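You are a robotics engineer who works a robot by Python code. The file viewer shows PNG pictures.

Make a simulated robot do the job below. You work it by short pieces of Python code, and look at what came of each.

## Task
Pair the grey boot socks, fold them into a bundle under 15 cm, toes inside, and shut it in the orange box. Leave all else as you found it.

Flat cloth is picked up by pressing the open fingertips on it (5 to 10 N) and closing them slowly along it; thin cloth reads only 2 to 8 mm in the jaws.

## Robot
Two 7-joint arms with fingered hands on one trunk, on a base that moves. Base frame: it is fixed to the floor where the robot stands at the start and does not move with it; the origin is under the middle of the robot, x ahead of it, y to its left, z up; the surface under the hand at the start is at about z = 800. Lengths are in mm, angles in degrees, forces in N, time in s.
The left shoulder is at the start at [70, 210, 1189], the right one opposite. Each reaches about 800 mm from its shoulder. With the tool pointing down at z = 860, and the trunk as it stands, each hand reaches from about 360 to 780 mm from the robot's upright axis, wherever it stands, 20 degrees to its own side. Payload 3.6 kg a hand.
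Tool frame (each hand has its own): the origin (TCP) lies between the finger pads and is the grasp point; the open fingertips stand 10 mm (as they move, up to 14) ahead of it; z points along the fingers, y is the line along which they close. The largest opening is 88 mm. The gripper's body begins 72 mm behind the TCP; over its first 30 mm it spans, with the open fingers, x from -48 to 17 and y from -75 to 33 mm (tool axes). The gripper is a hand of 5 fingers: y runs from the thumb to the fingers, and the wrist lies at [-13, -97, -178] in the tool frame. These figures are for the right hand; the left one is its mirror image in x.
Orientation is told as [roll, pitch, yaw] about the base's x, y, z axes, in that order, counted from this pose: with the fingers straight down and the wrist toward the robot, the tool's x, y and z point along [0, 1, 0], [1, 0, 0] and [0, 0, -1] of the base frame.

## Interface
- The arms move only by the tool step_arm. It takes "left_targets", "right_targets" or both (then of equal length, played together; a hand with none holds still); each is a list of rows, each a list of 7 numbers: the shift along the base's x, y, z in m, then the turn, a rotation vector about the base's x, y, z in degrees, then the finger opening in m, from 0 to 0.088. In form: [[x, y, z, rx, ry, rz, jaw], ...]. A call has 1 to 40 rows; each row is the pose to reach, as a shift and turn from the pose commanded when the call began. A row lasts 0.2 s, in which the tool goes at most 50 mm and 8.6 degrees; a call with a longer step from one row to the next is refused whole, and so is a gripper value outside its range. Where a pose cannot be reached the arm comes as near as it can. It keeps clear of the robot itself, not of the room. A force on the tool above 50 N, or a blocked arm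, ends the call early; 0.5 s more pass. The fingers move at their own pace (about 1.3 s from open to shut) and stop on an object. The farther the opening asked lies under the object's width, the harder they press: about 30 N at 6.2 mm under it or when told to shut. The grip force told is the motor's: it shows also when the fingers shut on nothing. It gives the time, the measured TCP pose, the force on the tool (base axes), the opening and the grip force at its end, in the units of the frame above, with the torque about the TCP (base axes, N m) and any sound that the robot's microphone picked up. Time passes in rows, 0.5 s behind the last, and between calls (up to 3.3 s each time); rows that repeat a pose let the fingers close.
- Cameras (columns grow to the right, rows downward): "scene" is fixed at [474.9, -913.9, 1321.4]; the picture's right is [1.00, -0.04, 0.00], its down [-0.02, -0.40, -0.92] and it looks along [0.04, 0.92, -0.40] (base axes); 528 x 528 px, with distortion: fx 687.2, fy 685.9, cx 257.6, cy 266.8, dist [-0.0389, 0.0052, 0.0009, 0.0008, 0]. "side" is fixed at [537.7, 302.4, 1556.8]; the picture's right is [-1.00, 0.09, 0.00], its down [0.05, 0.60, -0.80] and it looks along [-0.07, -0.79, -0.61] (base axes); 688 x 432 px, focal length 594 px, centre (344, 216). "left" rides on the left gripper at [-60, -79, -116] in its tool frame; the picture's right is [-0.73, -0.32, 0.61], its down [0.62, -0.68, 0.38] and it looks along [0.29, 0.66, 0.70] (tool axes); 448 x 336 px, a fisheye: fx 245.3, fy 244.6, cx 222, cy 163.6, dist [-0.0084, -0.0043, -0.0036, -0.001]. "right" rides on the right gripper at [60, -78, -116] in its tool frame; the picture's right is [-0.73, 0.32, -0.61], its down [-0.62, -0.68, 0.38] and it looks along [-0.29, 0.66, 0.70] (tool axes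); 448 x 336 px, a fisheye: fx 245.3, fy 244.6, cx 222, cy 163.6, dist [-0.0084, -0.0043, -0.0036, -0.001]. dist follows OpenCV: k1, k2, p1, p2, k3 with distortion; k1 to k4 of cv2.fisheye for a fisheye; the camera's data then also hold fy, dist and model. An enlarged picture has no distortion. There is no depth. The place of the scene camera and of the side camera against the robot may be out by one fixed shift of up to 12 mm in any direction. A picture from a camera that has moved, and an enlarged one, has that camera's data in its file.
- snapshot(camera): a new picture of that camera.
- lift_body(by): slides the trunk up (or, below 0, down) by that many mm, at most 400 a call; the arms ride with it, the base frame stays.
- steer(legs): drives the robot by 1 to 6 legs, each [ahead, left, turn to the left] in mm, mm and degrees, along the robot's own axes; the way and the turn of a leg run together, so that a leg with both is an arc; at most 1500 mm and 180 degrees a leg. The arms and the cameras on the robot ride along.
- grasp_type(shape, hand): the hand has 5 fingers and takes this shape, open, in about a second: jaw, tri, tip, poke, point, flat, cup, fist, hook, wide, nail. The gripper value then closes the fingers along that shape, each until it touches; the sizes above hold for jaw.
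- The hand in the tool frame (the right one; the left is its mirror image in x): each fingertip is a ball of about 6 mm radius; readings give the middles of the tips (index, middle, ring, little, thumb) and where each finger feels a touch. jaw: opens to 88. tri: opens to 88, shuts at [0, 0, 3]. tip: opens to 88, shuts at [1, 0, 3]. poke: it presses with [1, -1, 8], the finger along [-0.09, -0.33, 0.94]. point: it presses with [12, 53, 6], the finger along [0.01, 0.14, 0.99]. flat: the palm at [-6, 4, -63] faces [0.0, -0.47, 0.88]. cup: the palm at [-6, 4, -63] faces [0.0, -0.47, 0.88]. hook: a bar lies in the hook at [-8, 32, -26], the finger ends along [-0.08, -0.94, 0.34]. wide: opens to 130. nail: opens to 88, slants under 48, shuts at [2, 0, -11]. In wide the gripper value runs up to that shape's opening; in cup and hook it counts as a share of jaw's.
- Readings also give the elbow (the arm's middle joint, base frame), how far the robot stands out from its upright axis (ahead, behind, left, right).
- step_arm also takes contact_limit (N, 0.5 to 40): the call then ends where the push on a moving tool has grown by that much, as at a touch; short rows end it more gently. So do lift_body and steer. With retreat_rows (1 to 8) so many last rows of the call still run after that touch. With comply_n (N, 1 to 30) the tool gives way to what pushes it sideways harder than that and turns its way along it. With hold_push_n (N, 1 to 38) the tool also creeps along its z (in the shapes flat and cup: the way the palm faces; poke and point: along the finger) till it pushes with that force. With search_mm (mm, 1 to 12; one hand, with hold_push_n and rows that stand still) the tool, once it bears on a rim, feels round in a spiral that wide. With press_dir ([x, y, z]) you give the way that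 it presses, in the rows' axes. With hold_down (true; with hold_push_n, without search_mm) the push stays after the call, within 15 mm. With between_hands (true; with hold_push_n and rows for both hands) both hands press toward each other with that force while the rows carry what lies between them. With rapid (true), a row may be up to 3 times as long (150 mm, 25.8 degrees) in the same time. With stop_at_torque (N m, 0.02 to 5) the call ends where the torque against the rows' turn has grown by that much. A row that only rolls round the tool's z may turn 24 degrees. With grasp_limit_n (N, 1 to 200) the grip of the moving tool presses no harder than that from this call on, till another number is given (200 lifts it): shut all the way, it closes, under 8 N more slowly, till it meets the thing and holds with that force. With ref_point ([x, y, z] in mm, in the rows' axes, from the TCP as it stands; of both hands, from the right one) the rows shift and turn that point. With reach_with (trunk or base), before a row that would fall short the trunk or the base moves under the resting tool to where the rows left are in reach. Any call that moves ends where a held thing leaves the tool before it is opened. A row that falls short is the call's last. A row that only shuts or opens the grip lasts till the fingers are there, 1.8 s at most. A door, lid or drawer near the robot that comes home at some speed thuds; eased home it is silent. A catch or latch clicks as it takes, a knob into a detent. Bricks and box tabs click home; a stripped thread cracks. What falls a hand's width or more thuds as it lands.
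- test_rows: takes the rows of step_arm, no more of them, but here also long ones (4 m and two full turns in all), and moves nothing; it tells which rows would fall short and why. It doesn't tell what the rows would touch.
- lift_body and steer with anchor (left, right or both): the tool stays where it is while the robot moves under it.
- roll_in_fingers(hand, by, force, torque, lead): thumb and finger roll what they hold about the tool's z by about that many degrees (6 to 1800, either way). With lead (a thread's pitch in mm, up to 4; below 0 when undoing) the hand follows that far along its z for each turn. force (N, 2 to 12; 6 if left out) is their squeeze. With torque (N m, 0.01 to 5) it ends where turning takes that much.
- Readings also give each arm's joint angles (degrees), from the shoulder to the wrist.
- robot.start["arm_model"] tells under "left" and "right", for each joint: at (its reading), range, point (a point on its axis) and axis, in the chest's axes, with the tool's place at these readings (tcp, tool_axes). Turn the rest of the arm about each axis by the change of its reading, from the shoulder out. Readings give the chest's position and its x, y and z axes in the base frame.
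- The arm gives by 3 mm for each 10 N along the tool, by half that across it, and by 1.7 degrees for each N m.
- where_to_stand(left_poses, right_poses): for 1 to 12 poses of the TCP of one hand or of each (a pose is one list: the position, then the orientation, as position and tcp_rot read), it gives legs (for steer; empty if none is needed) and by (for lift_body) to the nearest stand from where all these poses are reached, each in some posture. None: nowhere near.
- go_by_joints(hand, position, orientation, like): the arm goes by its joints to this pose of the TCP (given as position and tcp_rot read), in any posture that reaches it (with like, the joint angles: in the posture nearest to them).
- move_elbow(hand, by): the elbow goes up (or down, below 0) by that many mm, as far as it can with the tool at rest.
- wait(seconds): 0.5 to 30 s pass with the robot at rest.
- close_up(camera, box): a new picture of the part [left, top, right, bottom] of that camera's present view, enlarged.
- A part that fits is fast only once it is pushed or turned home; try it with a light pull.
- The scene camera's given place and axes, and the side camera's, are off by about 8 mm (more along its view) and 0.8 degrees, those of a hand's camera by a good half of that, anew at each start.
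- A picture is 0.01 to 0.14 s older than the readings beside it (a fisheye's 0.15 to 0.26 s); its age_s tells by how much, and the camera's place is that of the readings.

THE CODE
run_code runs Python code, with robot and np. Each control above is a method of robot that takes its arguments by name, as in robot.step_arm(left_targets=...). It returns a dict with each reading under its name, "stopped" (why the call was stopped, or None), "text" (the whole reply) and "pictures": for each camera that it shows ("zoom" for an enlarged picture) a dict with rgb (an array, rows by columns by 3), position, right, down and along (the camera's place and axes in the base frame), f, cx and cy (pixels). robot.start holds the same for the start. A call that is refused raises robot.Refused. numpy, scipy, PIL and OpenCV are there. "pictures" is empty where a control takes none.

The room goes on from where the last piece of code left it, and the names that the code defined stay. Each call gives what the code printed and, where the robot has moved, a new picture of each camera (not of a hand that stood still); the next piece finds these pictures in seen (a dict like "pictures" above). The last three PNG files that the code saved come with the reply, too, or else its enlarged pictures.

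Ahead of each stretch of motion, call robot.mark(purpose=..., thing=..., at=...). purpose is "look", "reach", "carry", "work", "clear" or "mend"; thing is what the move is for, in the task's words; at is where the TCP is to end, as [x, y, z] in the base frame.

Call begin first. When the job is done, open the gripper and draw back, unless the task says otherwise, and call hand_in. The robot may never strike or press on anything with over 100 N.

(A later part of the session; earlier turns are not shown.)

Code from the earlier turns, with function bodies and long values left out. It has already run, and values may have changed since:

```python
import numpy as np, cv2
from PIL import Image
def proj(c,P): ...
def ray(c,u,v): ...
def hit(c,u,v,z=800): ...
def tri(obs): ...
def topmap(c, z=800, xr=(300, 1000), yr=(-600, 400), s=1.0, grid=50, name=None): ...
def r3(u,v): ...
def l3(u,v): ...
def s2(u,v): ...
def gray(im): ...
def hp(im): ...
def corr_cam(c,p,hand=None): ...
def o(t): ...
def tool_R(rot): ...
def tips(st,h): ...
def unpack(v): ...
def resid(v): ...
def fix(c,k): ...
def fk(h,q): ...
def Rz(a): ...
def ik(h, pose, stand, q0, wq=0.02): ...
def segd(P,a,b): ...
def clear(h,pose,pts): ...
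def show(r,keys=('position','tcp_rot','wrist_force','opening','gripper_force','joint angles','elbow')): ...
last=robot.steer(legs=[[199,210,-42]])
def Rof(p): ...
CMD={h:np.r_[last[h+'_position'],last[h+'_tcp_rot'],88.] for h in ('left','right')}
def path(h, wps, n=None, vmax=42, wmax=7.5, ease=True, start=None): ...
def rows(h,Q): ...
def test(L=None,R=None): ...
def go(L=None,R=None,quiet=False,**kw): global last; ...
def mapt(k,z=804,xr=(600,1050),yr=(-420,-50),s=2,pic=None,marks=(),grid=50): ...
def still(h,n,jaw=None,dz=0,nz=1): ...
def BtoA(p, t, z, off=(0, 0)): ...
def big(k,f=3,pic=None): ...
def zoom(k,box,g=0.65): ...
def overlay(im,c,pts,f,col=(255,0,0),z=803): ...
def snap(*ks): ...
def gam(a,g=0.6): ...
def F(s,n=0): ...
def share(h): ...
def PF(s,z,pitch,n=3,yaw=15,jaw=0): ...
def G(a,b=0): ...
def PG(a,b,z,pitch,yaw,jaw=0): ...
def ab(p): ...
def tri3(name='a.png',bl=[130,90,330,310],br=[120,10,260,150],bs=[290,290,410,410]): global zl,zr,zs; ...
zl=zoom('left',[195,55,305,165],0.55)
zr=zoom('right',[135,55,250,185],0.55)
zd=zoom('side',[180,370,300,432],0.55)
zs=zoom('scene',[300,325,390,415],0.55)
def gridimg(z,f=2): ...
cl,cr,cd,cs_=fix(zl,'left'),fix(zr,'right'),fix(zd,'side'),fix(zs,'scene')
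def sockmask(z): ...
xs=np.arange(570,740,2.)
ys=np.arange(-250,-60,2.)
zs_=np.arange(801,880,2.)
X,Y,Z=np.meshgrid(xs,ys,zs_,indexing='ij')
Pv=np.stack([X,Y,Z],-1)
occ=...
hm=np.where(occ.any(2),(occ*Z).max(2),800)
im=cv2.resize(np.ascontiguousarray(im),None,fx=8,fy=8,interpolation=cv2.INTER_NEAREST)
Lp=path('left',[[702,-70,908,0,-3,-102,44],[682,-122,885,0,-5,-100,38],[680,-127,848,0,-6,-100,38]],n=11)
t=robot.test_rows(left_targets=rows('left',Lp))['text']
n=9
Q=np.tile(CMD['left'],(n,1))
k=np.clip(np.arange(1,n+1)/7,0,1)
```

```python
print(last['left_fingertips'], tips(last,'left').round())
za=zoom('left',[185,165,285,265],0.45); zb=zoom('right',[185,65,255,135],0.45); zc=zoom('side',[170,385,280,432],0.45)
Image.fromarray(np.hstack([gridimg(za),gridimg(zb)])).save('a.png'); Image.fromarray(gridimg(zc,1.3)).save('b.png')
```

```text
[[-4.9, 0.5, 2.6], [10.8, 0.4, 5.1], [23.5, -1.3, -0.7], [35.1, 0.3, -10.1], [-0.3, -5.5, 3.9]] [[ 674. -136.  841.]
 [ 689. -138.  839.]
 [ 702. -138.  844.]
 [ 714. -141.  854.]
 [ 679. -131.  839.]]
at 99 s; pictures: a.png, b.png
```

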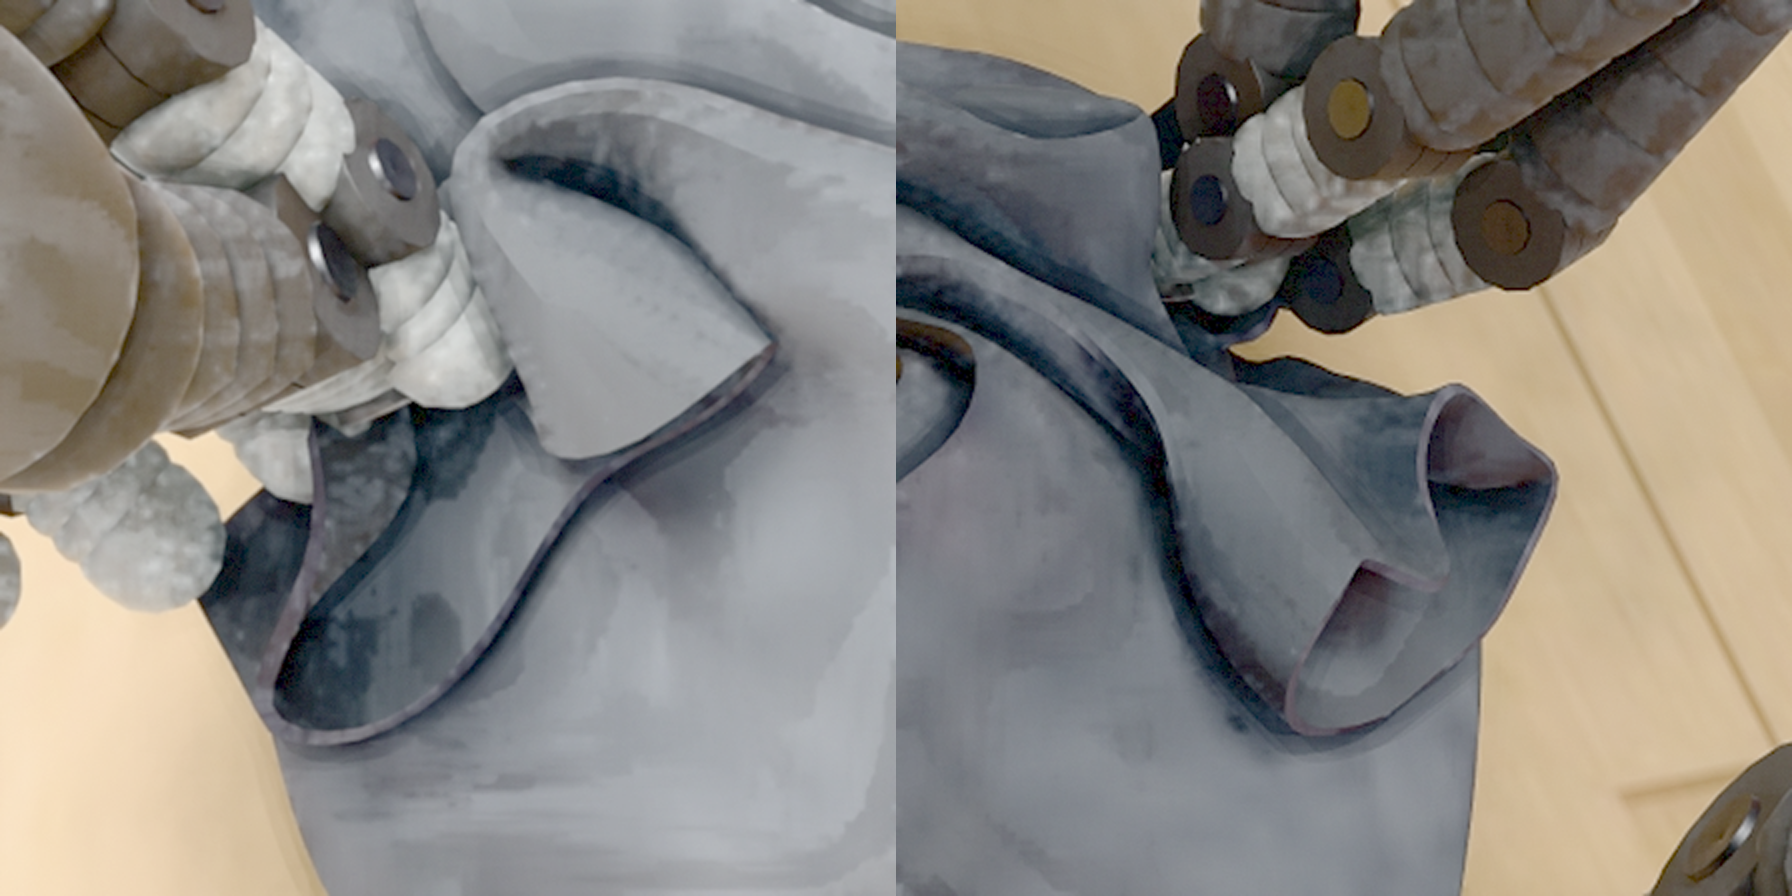

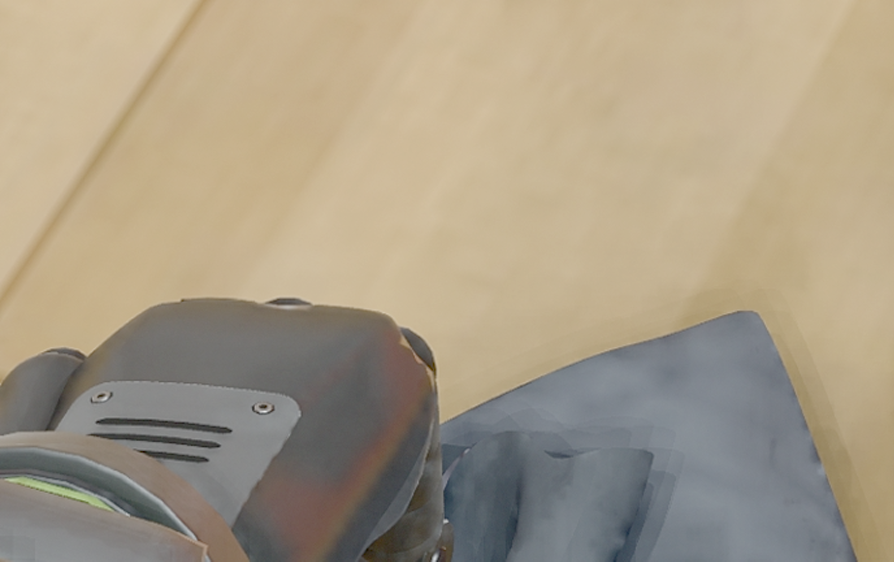

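```python
Lp=path('left',[[673,-150,860,0,2,-104,0],[661,-176,866,0,12,-110,0]],n=8)
go(Lp); tri3('b.png',bl=[130,110,356,336],br=[130,40,280,190],bs=[290,300,410,420])
```

```text
t 100.9 stopped None
  left {'position': [660.9, -176.6, 864.1], 'tcp_rot': [-0.1, 11.7, -110.0], 'wrist_force': [-0.2, 0.2, -0.8], 'opening': 0.0, 'gripper_force': 29.9, 'joint angles': [86.9, 30.2, -110.1, 94.3, 87.1, -43.3, -3.7], 'elbow': [743.3, 141.9, 1169.5]}
  right {'position': [495.1, -217.0, 910.7], 'tcp_rot': [-0.2, -0.1, 10.1], 'wrist_force': [0.9, 0.9, -0.5], 'opening': 59.7, 'gripper_force': 0.1, 'joint angles': [68.6, 56.5, -88.5, 131.5, 52.0, -52.4, 30.5], 'elbow': [143.9, -382.3, 1124.1]}
at 101 s; pictures: scene, left, side, b.png
```

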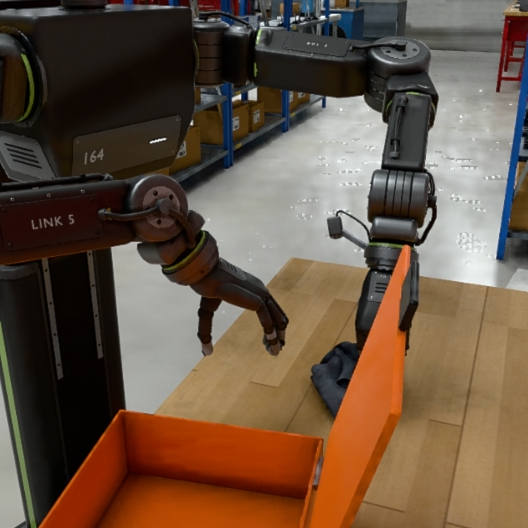

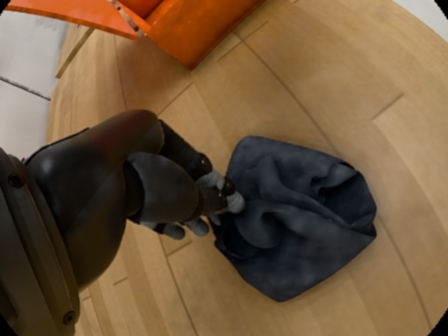

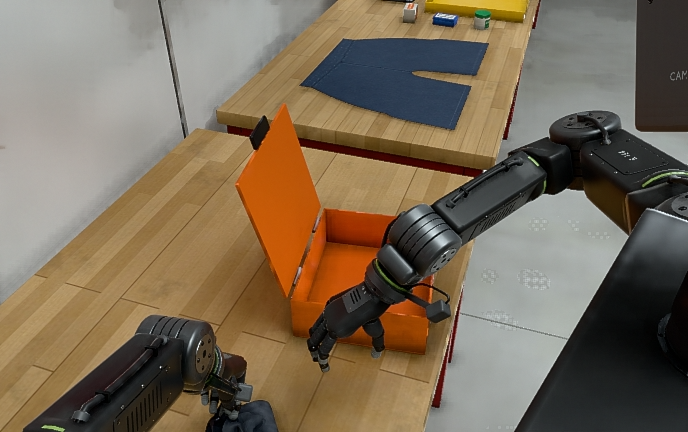

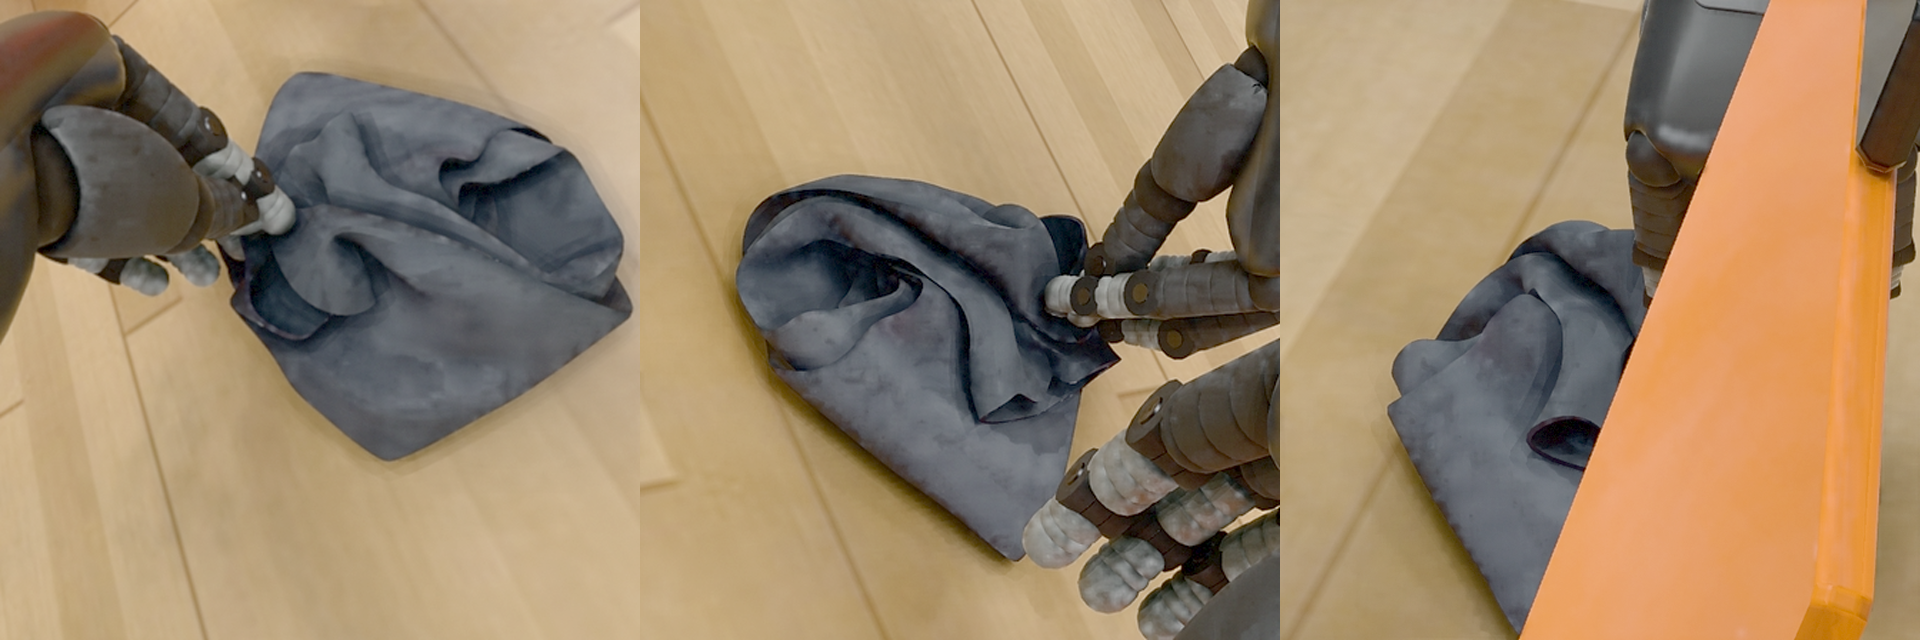

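```python
cl,cr=fix(zl,'left'),fix(zr,'right'); f=640/448
zc=zoom('side',[190,370,300,432],0.55); cd=fix(zc,'side')
Image.fromarray(zc['show']).save('b.png')
B={}
for n,ob in {'heel':[(cl,303/f,73/f),(cr,378/f,560/f)],'inner cuff fold':[(cl,632/f,315/f),(cr,112/f,212/f)],'inner heel':[(cl,562/f,150/f),(cr,128/f,335/f)]}.items():
    p,e=tri(ob); B[n]=p; print(n,p,e)
B['outer']=hit(cl,388/f,460/f,814); print(B['outer'],hit(cl,388/f,460/f,822))
for a in B: print(a,[int(np.linalg.norm(B[a]-B[b])) for b in B])
Image.fromarray(np.hstack([gam(mapt(k,z=815,xr=(560,760),yr=(-260,-40),s=3.6,pic={'left':zl,'right':zr})) for k in ('left','right',)])).save('m.png')
```

```text
heel [ 612.7 -226.9  810.2] [0.5 0.5]
inner cuff fold [623.1 -90.8 816.5] [0.1 0.1]
inner heel [ 592.4 -126.1  818.5] [1.6 1.6]
[ 703.97267398 -116.34931822  814.        ] [ 700.38916137 -115.912759    822.        ]
heel [0, 136, 103, 143]
inner cuff fold [136, 0, 46, 84]
inner heel [103, 46, 0, 112]
outer [143, 84, 112, 0]
at 101 s; pictures: b.png, m.png
```

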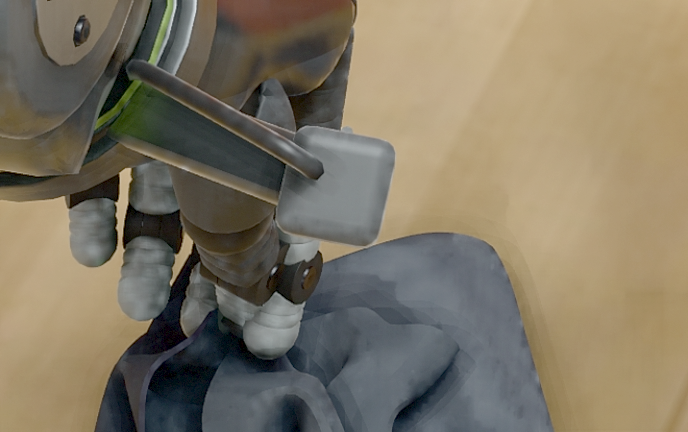

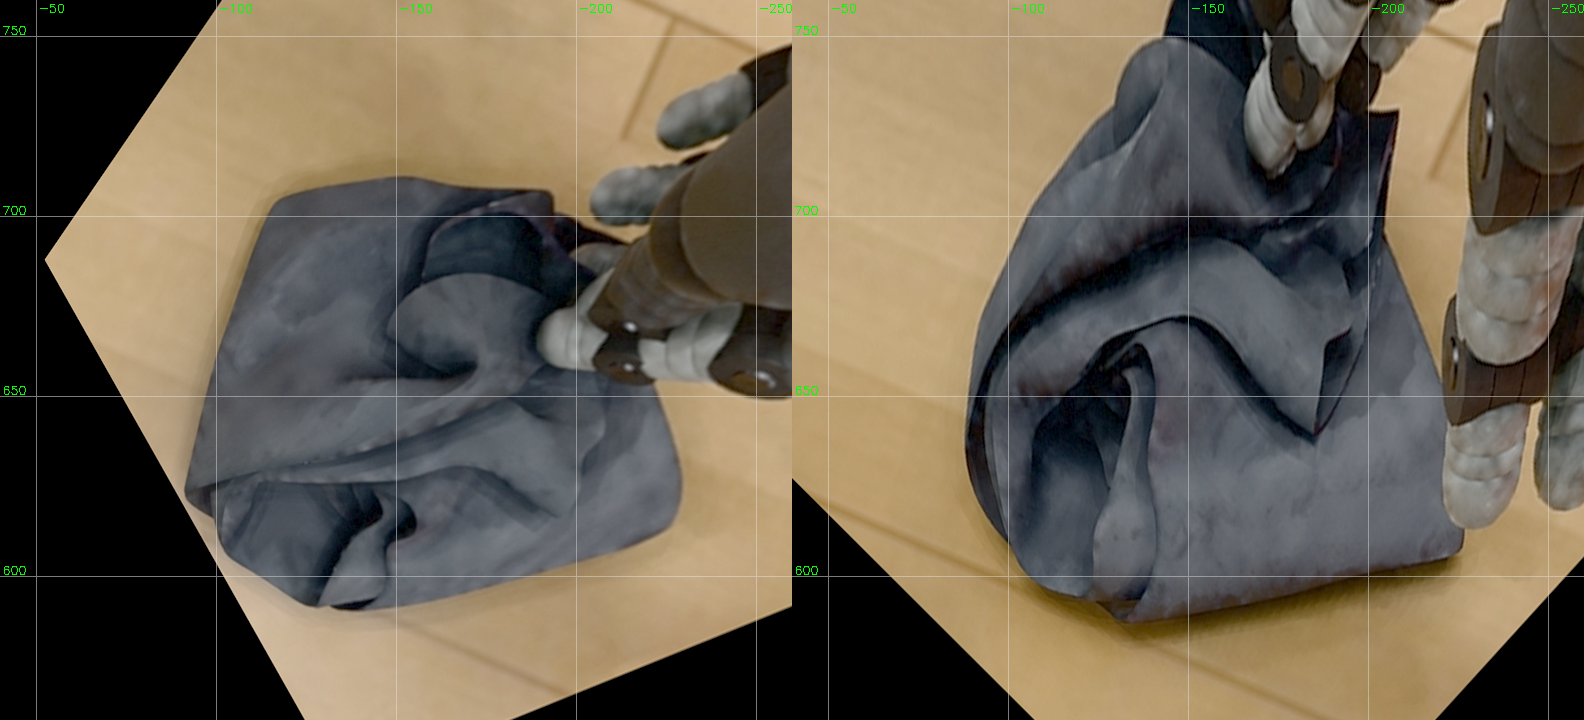

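```python
Lp=path('left',[[653,-194,860,0,18,-113,0],[649,-203,844,0,24,-114,0]],n=7)
go(Lp); tri3('b.png',bl=[150,100,386,336],br=[130,40,280,190],bs=[290,300,410,420])
Image.fromarray(np.hstack([gam(mapt(k,z=815,xr=(560,760),yr=(-260,-40),s=3.6,pic={'left':zl,'right':zr})) for k in ('left','right',)])).save('m.png')
```

```text
t 102.9 stopped None
  left {'position': [648.4, -203.7, 842.1], 'tcp_rot': [-0.1, 23.8, -113.7], 'wrist_force': [0.1, 0.0, -1.1], 'opening': 0.0, 'gripper_force': 29.3, 'joint angles': [85.3, 16.2, -110.9, 79.5, 91.6, -54.2, -8.8], 'elbow': [709.8, 78.0, 1159.0]}
  right {'position': [495.0, -217.0, 910.8], 'tcp_rot': [-0.2, -0.1, 10.1], 'wrist_force': [0.7, 0.1, 0.4], 'opening': 59.7, 'gripper_force': 0.2, 'joint angles': [68.6, 56.5, -88.5, 131.5, 52.0, -52.4, 30.5], 'elbow': [143.9, -382.3, 1124.1]}
at 103 s; pictures: scene, left, side, b.png, m.png
```

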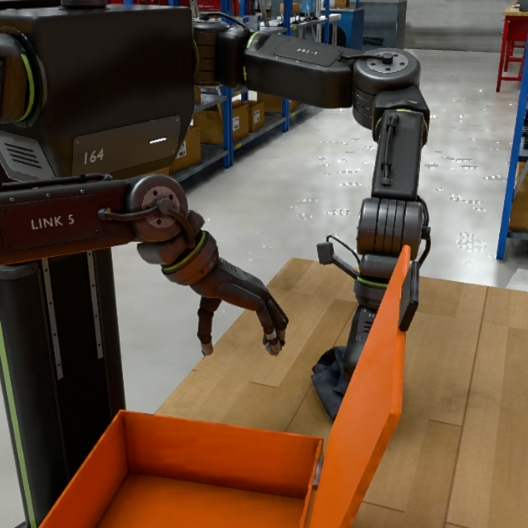

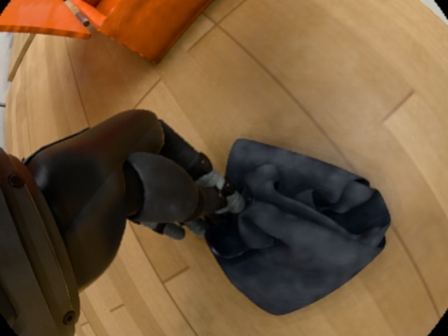

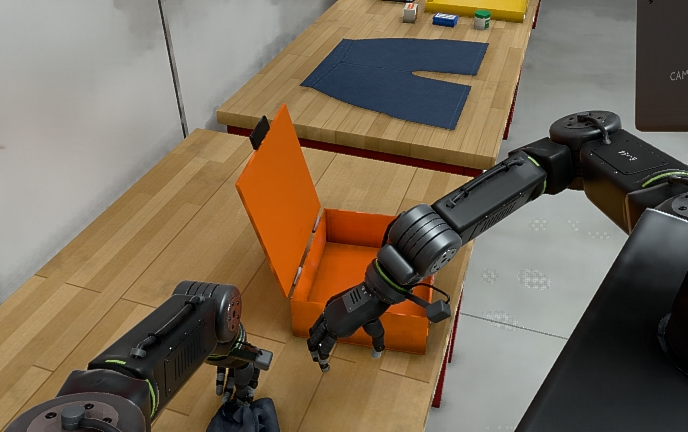

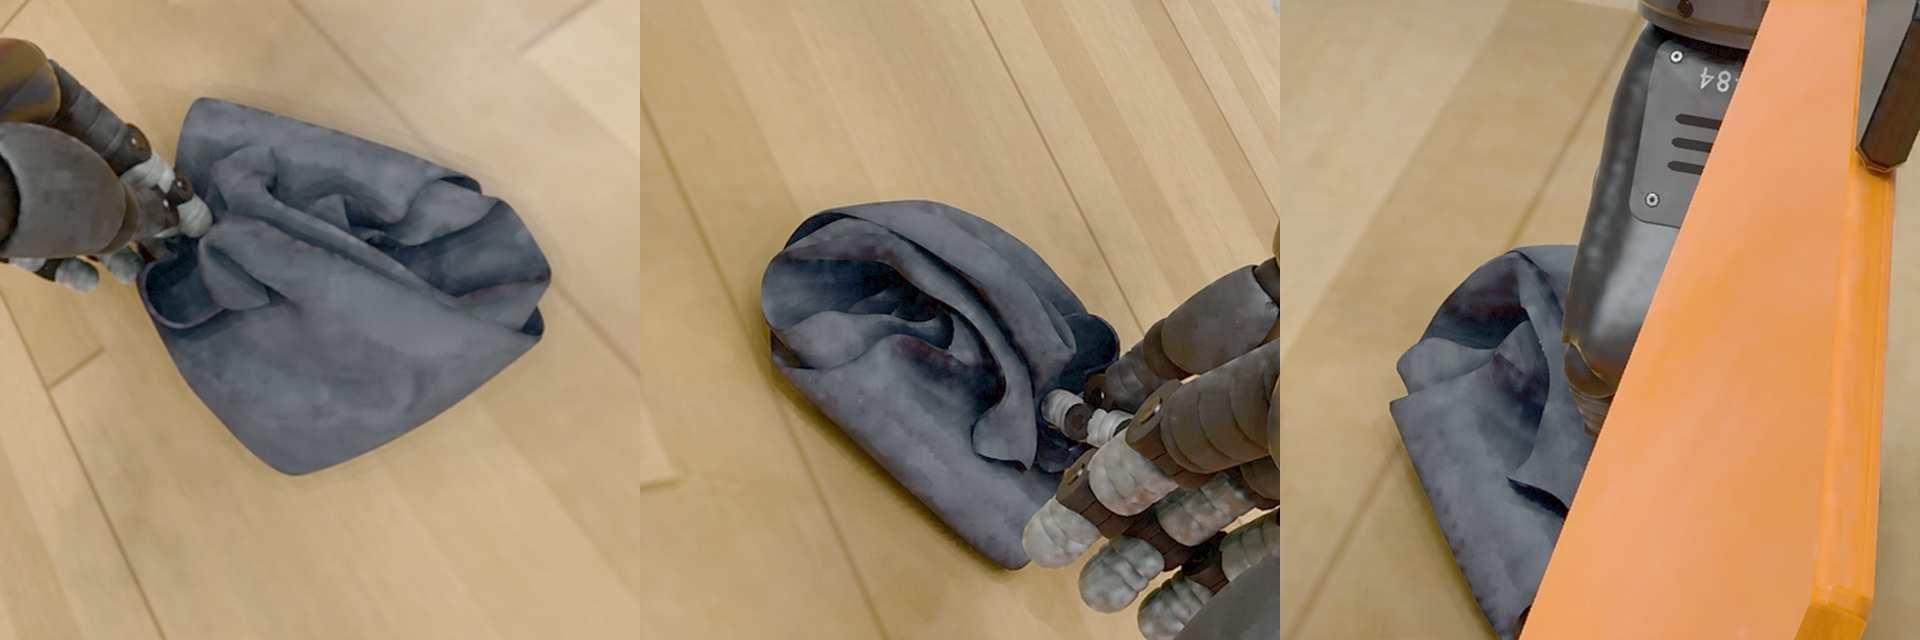

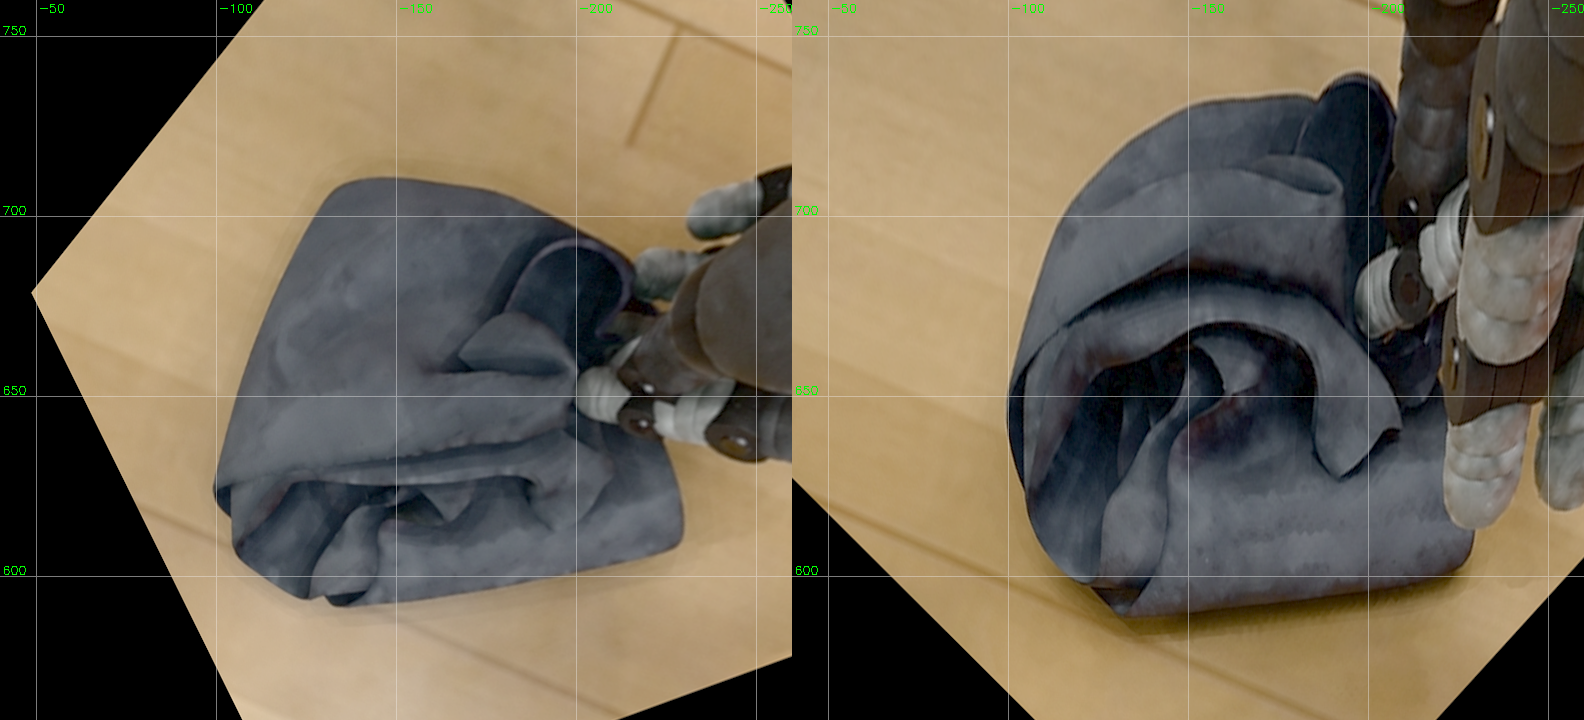

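```python
robot.mark(purpose='clear',thing='sock bundle',at=[725,10,925])
Q=still('left',5,jaw=26); Q[:,2]+=np.array([0,0,1,2,3])
Lp=path('left',[[647,-206,880,0,21,-113,30],[664,-160,922,0,13,-110,38],[725,10,925,0,0,-105,56]],start=Q[-1],n=15)
Lp=np.r_[Q,Lp]
t=robot.test_rows(left_targets=rows('left',Lp))['text']; print(t)
if t.startswith('every row'):
    go(Lp); tri3(bl=[185,50,325,190],br=[130,45,275,190],bs=[295,320,400,425])
    Image.fromarray(np.hstack([gam(mapt(k,z=815,xr=(560,760),yr=(-260,-40),s=3.6,pic={'left':zl,'right':zr})) for k in ('left','right',)])).save('m.png')
    zd=zoom('side',[190,370,300,432],0.55); Image.fromarray(zd['show']).save('b.png')
```

```text
every row is in reach
left fingertips at the last pose, as now bent (base frame): [[718.0, 12.0, 920.0], [733.0, 6.0, 918.0], [746.0, 5.0, 923.0], [758.0, 1.0, 933.0], [724.0, 5.0, 922.0]]
t 108.9 stopped None
  left {'position': [724.4, 9.6, 921.7], 'tcp_rot': [0.0, 0.0, -105.0], 'wrist_force': [0.7, 0.2, 1.0], 'opening': 54.1, 'gripper_force': 0.0, 'joint angles': [88.6, 75.4, -107.0, 119.8, 96.6, -39.7, -26.9], 'elbow': [720.5, 379.4, 1184.3]}
  right {'position': [494.4, -214.8, 911.6], 'tcp_rot': [-0.2, -0.1, 10.1], 'wrist_force': [-1.1, -0.5, -1.3], 'opening': 59.7, 'gripper_force': 0.0, 'joint angles': [68.2, 56.4, -88.7, 131.1, 51.6, -52.0, 30.4], 'elbow': [140.3, -381.9, 1127.0]}
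at 109 s; pictures: scene, left, side, a.png, m.png, b.png
```

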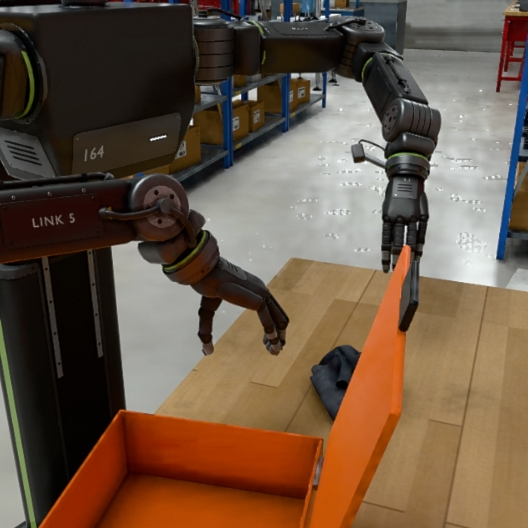

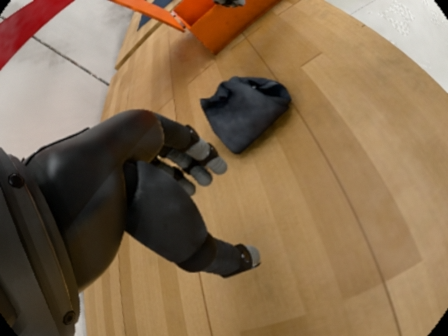

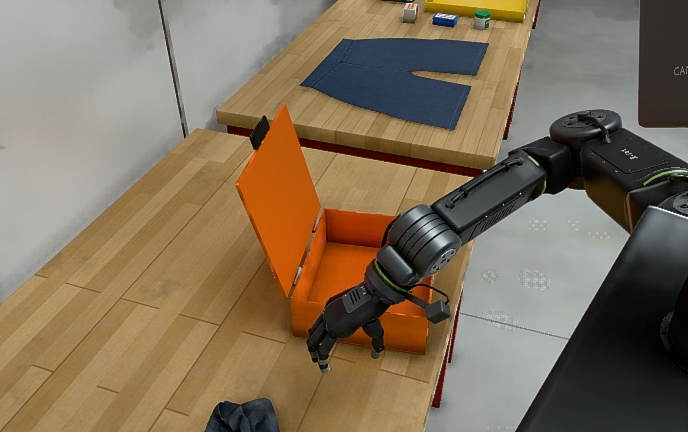

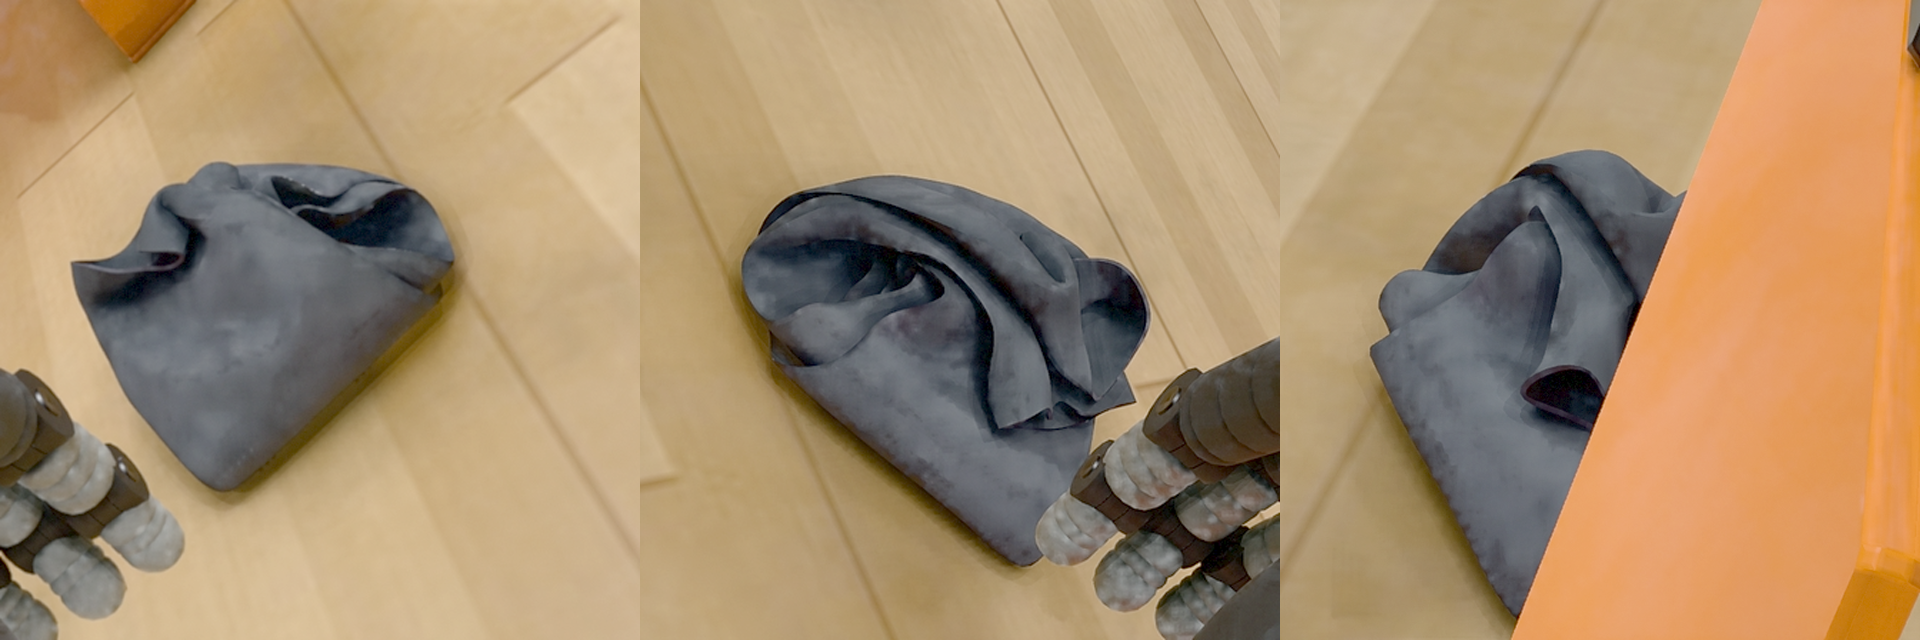

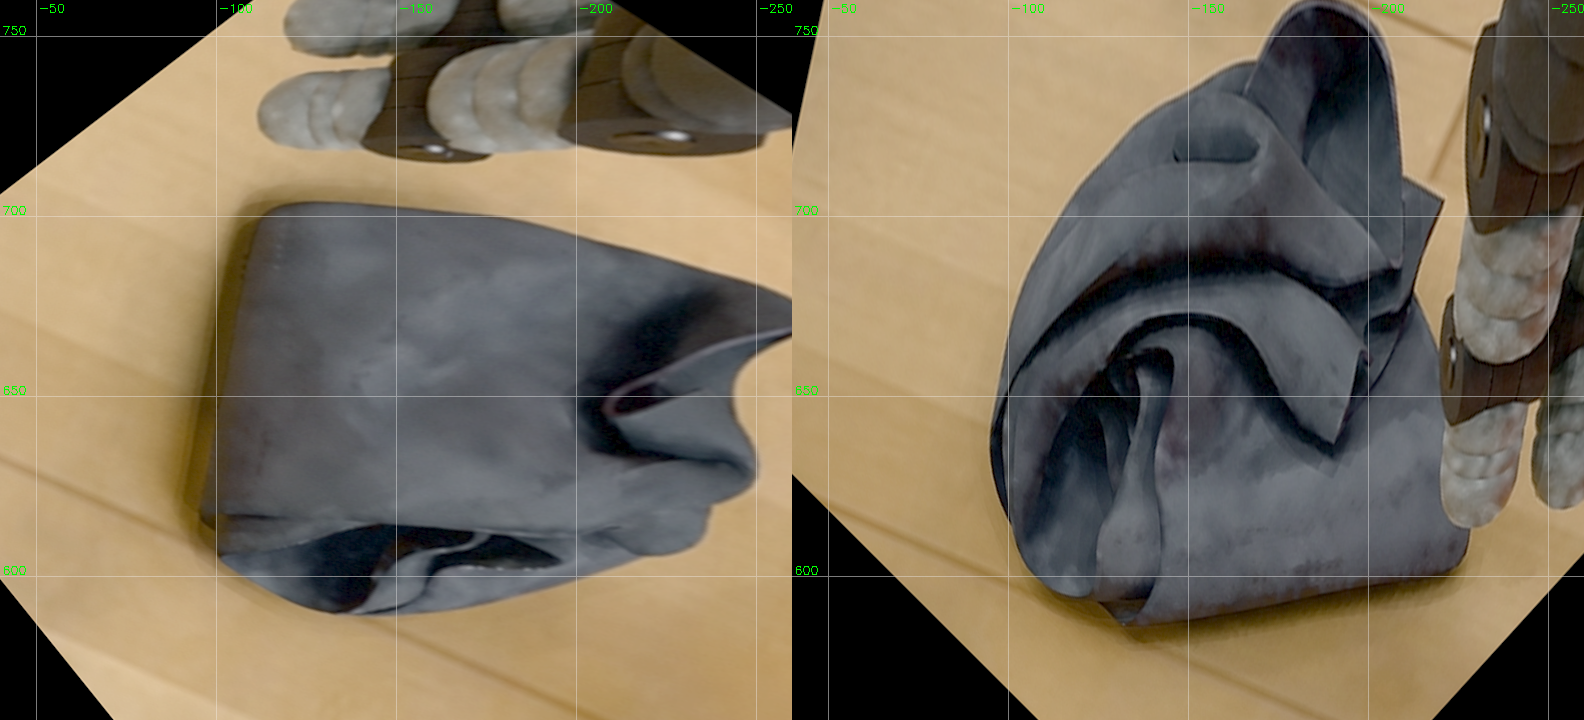

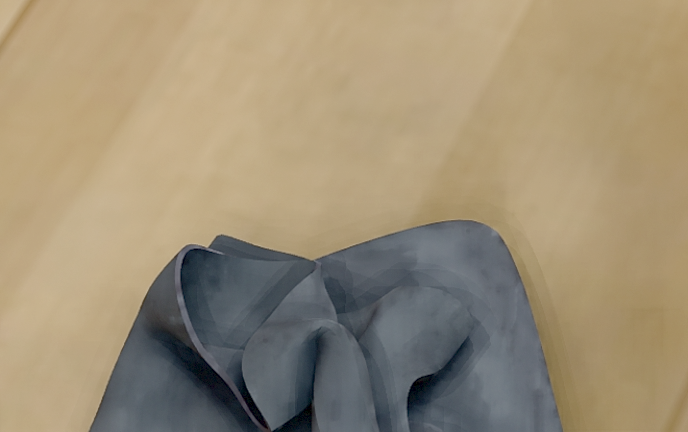

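```python
def hull(views,xr,yr,z0=801,z1=885,st=2.):
    xs=np.arange(*xr,st);ys=np.arange(*yr,st);zz=np.arange(z0,z1,st)
    X,Y,Z=np.meshgrid(xs,ys,zz,indexing='ij'); Pv=np.stack([X,Y,Z],-1); occ=np.ones(X.shape,bool)
    for c in views:
        a=c['rgb'].astype(int); bg=(a[...,0]>a[...,2]+25)&(a[...,1]>0.68*a[...,0])&(a[...,0]>60)
        uv=np.round(proj(c,Pv)).astype(int); ins=(uv[...,0]>=0)&(uv[...,0]<a.shape[1])&(uv[...,1]>=0)&(uv[...,1]<a.shape[0])
        w=np.zeros(X.shape,bool); w[ins]=bg[uv[...,1][ins],uv[...,0][ins]]; occ&=~w
    return Pv,occ
cl,cr,cd=fix(zl,'left'),fix(zr,'right'),fix(zd,'side'); f=640/448
print('heel',tri([(cd,492,228),(cr,385/f,566/f)]))
for z in (808,815,822,830): print(z,hit(cl,228/f,491/f,z).round())
robot.mark(purpose='reach',thing='sock bundle',at=[648,-158,802])
last=robot.grasp_type(shape='wide',hand='right'); print(last['right_fingertips'],last['right_opening'])
CMD['right'][6]=130
eG=np.array([np.cos(np.radians(52)),np.sin(np.radians(52))]); rG=np.array([eG[1],-eG[0]]); O=np.array([650,-165.])
def PB(t,w,z,jaw,pitch=0,yaw=52):
    p=O+t*eG+w*rG; return [p[0],p[1],z,0,pitch,yaw,jaw]
Rp=path('right',[[570,-190,912,0,0,30,130],PB(6,-15,880,130)],n=11)
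t=robot.test_rows(right_targets=rows('right',np.r_[Rp,[PB(6,-15,800,130)]]))['text']; print(t)
if t.startswith('every row'):
    go(None,Rp); print(last['right_fingertips'])
    pp=snap('left','right'); mk=list(tips(last,'right'))
    Image.fromarray(np.hstack([gam(mapt(k,z=815,xr=(560,760),yr=(-260,-40),s=3.6,pic=pp,marks=mk)) for k in ('left','right',)])).save('m.png')
```

```text
heel (array([ 610. , -229.6,  812.4]), array([3.5, 3.5]))
808 [ 701. -120.  808.]
815 [ 701. -113.  815.]
822 [ 700. -106.  822.]
830 [700. -99. 830.]
[[4.6, 70.5, -12.2], [-10.8, 69.6, -9.5], [-23.0, 66.5, -10.7], [-38.5, 62.8, -29.3], [0.2, -69.5, -11.9]] 128.7
every row is in reach
right fingertips at the last pose, as now bent (base frame): [[681.0, -93.0, 809.0], [693.0, -103.0, 807.0], [701.0, -113.0, 808.0], [711.0, -125.0, 826.0], [599.0, -207.0, 809.0]]
t 112.6 stopped None
  left {'position': [724.7, 10.0, 921.7], 'tcp_rot': [0.0, -0.1, -105.0], 'wrist_force': [-0.3, 0.0, -0.1], 'opening': 54.1, 'gripper_force': 0.1, 'joint angles': [88.6, 75.5, -107.0, 119.9, 96.5, -39.8, -26.7], 'elbow': [720.5, 379.4, 1184.3]}
  right {'position': [642.3, -150.2, 876.2], 'tcp_rot': [0.1, -0.2, 52.1], 'wrist_force': [-0.1, -0.3, -0.6], 'opening': 130.1, 'gripper_force': 0.0, 'joint angles': [70.3, 21.9, -88.6, 88.2, 92.3, -51.2, -35.1], 'elbow': [316.8, -331.1, 1096.9]}
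[[4.7, 69.6, -12.6], [-10.4, 70.1, -11.4], [-22.6, 72.2, -15.2], [-39.4, 65.9, -32.0], [-0.7, -71.7, -13.4]]
at 113 s; pictures: scene, right, side, m.png
```

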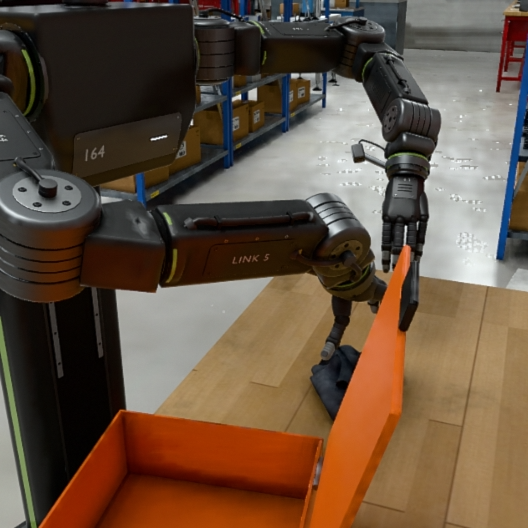

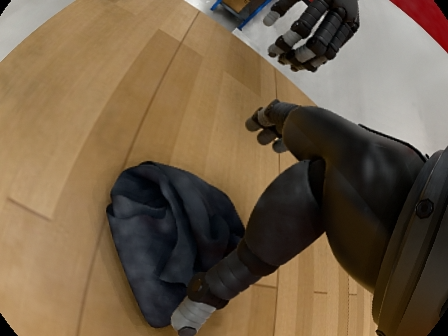

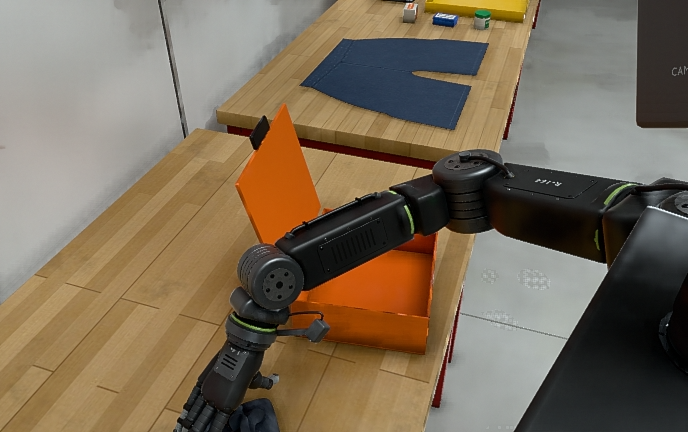

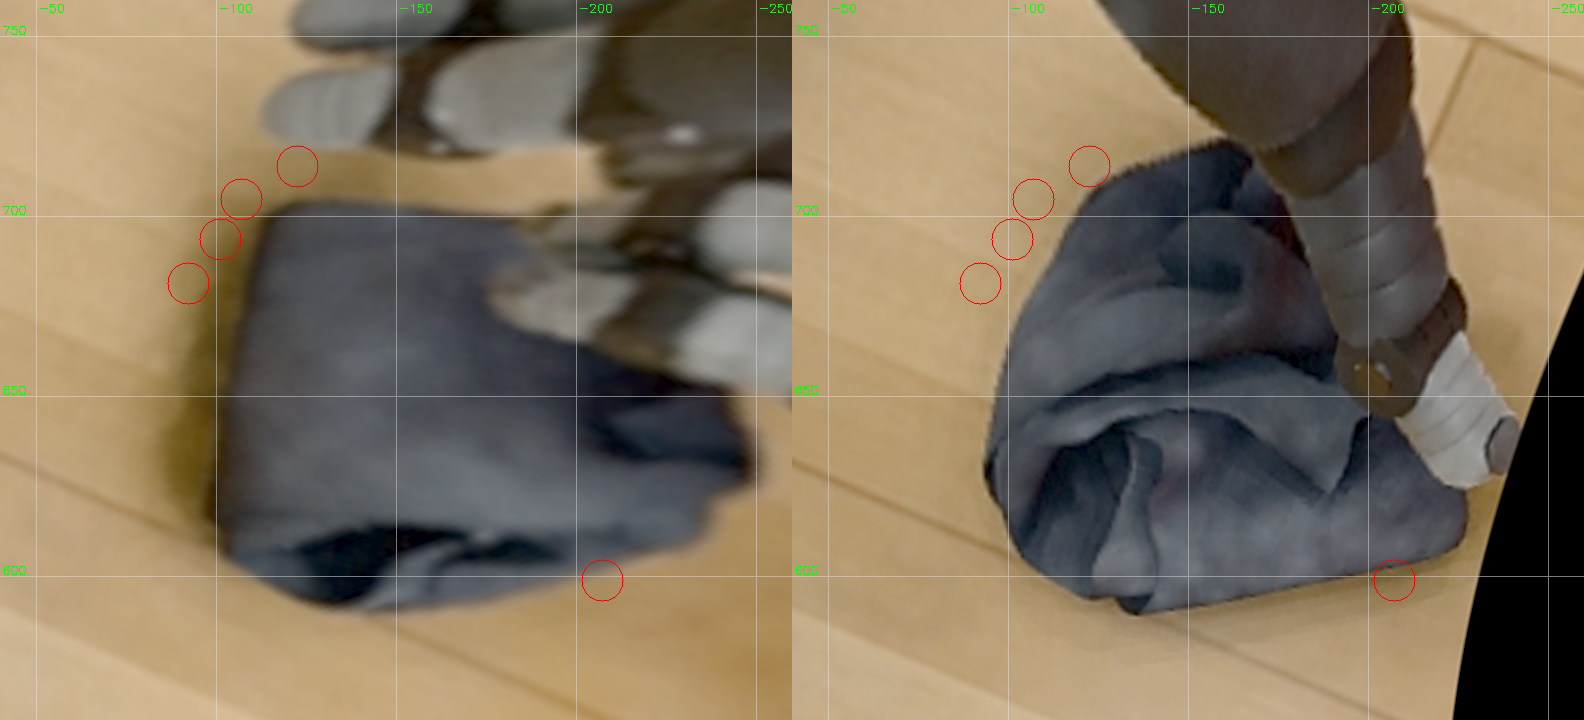

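```python
dz=CMD['right'][2]-last['right_position'][2]; print(dz)
Rp=path('right',[PB(5,-14,835+dz,130),PB(4,-14,798.5+dz,130)],n=7)
go(None,Rp); print(tips(last,'right').round(1))
tri3('b.png',bl=[185,50,325,190],br=[70,110,296,336],bs=[285,310,400,425])
if last['stopped'] is None and abs(last['right_wrist_force'][2])<5:
    ops=np.r_[np.linspace(130,52,13)[1:],52,52]
    Q=np.array([PB(4,-14,np.interp(o_,[44,60,88,100,110,120,130],[814.5,814,812.5,809.5,806.5,803,798.5])+dz,o_) for o_ in ops])
    robot.mark(purpose='work',thing='grip the sock bundle',at=list(Q[-1,:3]))
    go(None,Q,grasp_limit_n=10); print(tips(last,'right').round(1))
    tri3('a.png',bl=[185,50,325,190],br=[70,110,296,336],bs=[285,310,400,425])
```

```text
3.799999999999841
t 114.7 stopped None
  left {'position': [724.7, 10.0, 921.6], 'tcp_rot': [0.0, -0.1, -105.0], 'wrist_force': [-0.7, -0.6, 0.1], 'opening': 54.1, 'gripper_force': 0.1, 'joint angles': [92.4, 75.4, -110.7, 120.1, 97.3, -39.2, -26.8], 'elbow': [719.1, 377.3, 1189.6]}
  right {'position': [641.9, -153.6, 798.3], 'tcp_rot': [0.1, -0.2, 52.1], 'wrist_force': [-0.1, 0.7, -0.5], 'opening': 130.1, 'gripper_force': 0.1, 'joint angles': [63.5, 19.0, -91.2, 79.0, 92.3, -45.8, -43.7], 'elbow': [319.9, -313.0, 1057.1]}
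[[ 680.9  -95.8  811.2]
 [ 693.2 -104.7  809.9]
 [ 704.1 -110.6  813.7]
 [ 713.4 -125.9  830.5]
 [ 598.4 -210.7  811.4]]
t 118.1 stopped None
  left {'position': [724.8, 10.0, 921.6], 'tcp_rot': [0.0, -0.1, -105.0], 'wrist_force': [0.2, -0.5, 1.1], 'opening': 54.1, 'gripper_force': 0.1, 'joint angles': [92.4, 75.4, -110.7, 120.1, 97.3, -39.2, -26.8], 'elbow': [719.1, 377.3, 1189.6]}
  right {'position': [641.3, -153.5, 815.4], 'tcp_rot': [0.1, -0.2, 52.1], 'wrist_force': [0.2, -0.1, -0.5], 'opening': 36.6, 'gripper_force': 3.1, 'joint angles': [65.0, 19.9, -90.7, 81.3, 92.0, -47.0, -41.7], 'elbow': [317.0, -317.4, 1064.9]}
   left_mean force [-0.4, -0.24, 0.05]
   right_mean force [-0.01, 0.23, -0.05]
[[ 651.6 -131.3  813.5]
 [ 663.7 -139.6  811.9]
 [ 674.4 -149.2  815.9]
 [ 684.7 -155.2  825.6]
 [ 629.  -168.2  813.5]]
at 118 s; pictures: scene, right, side, b.png, a.png
```

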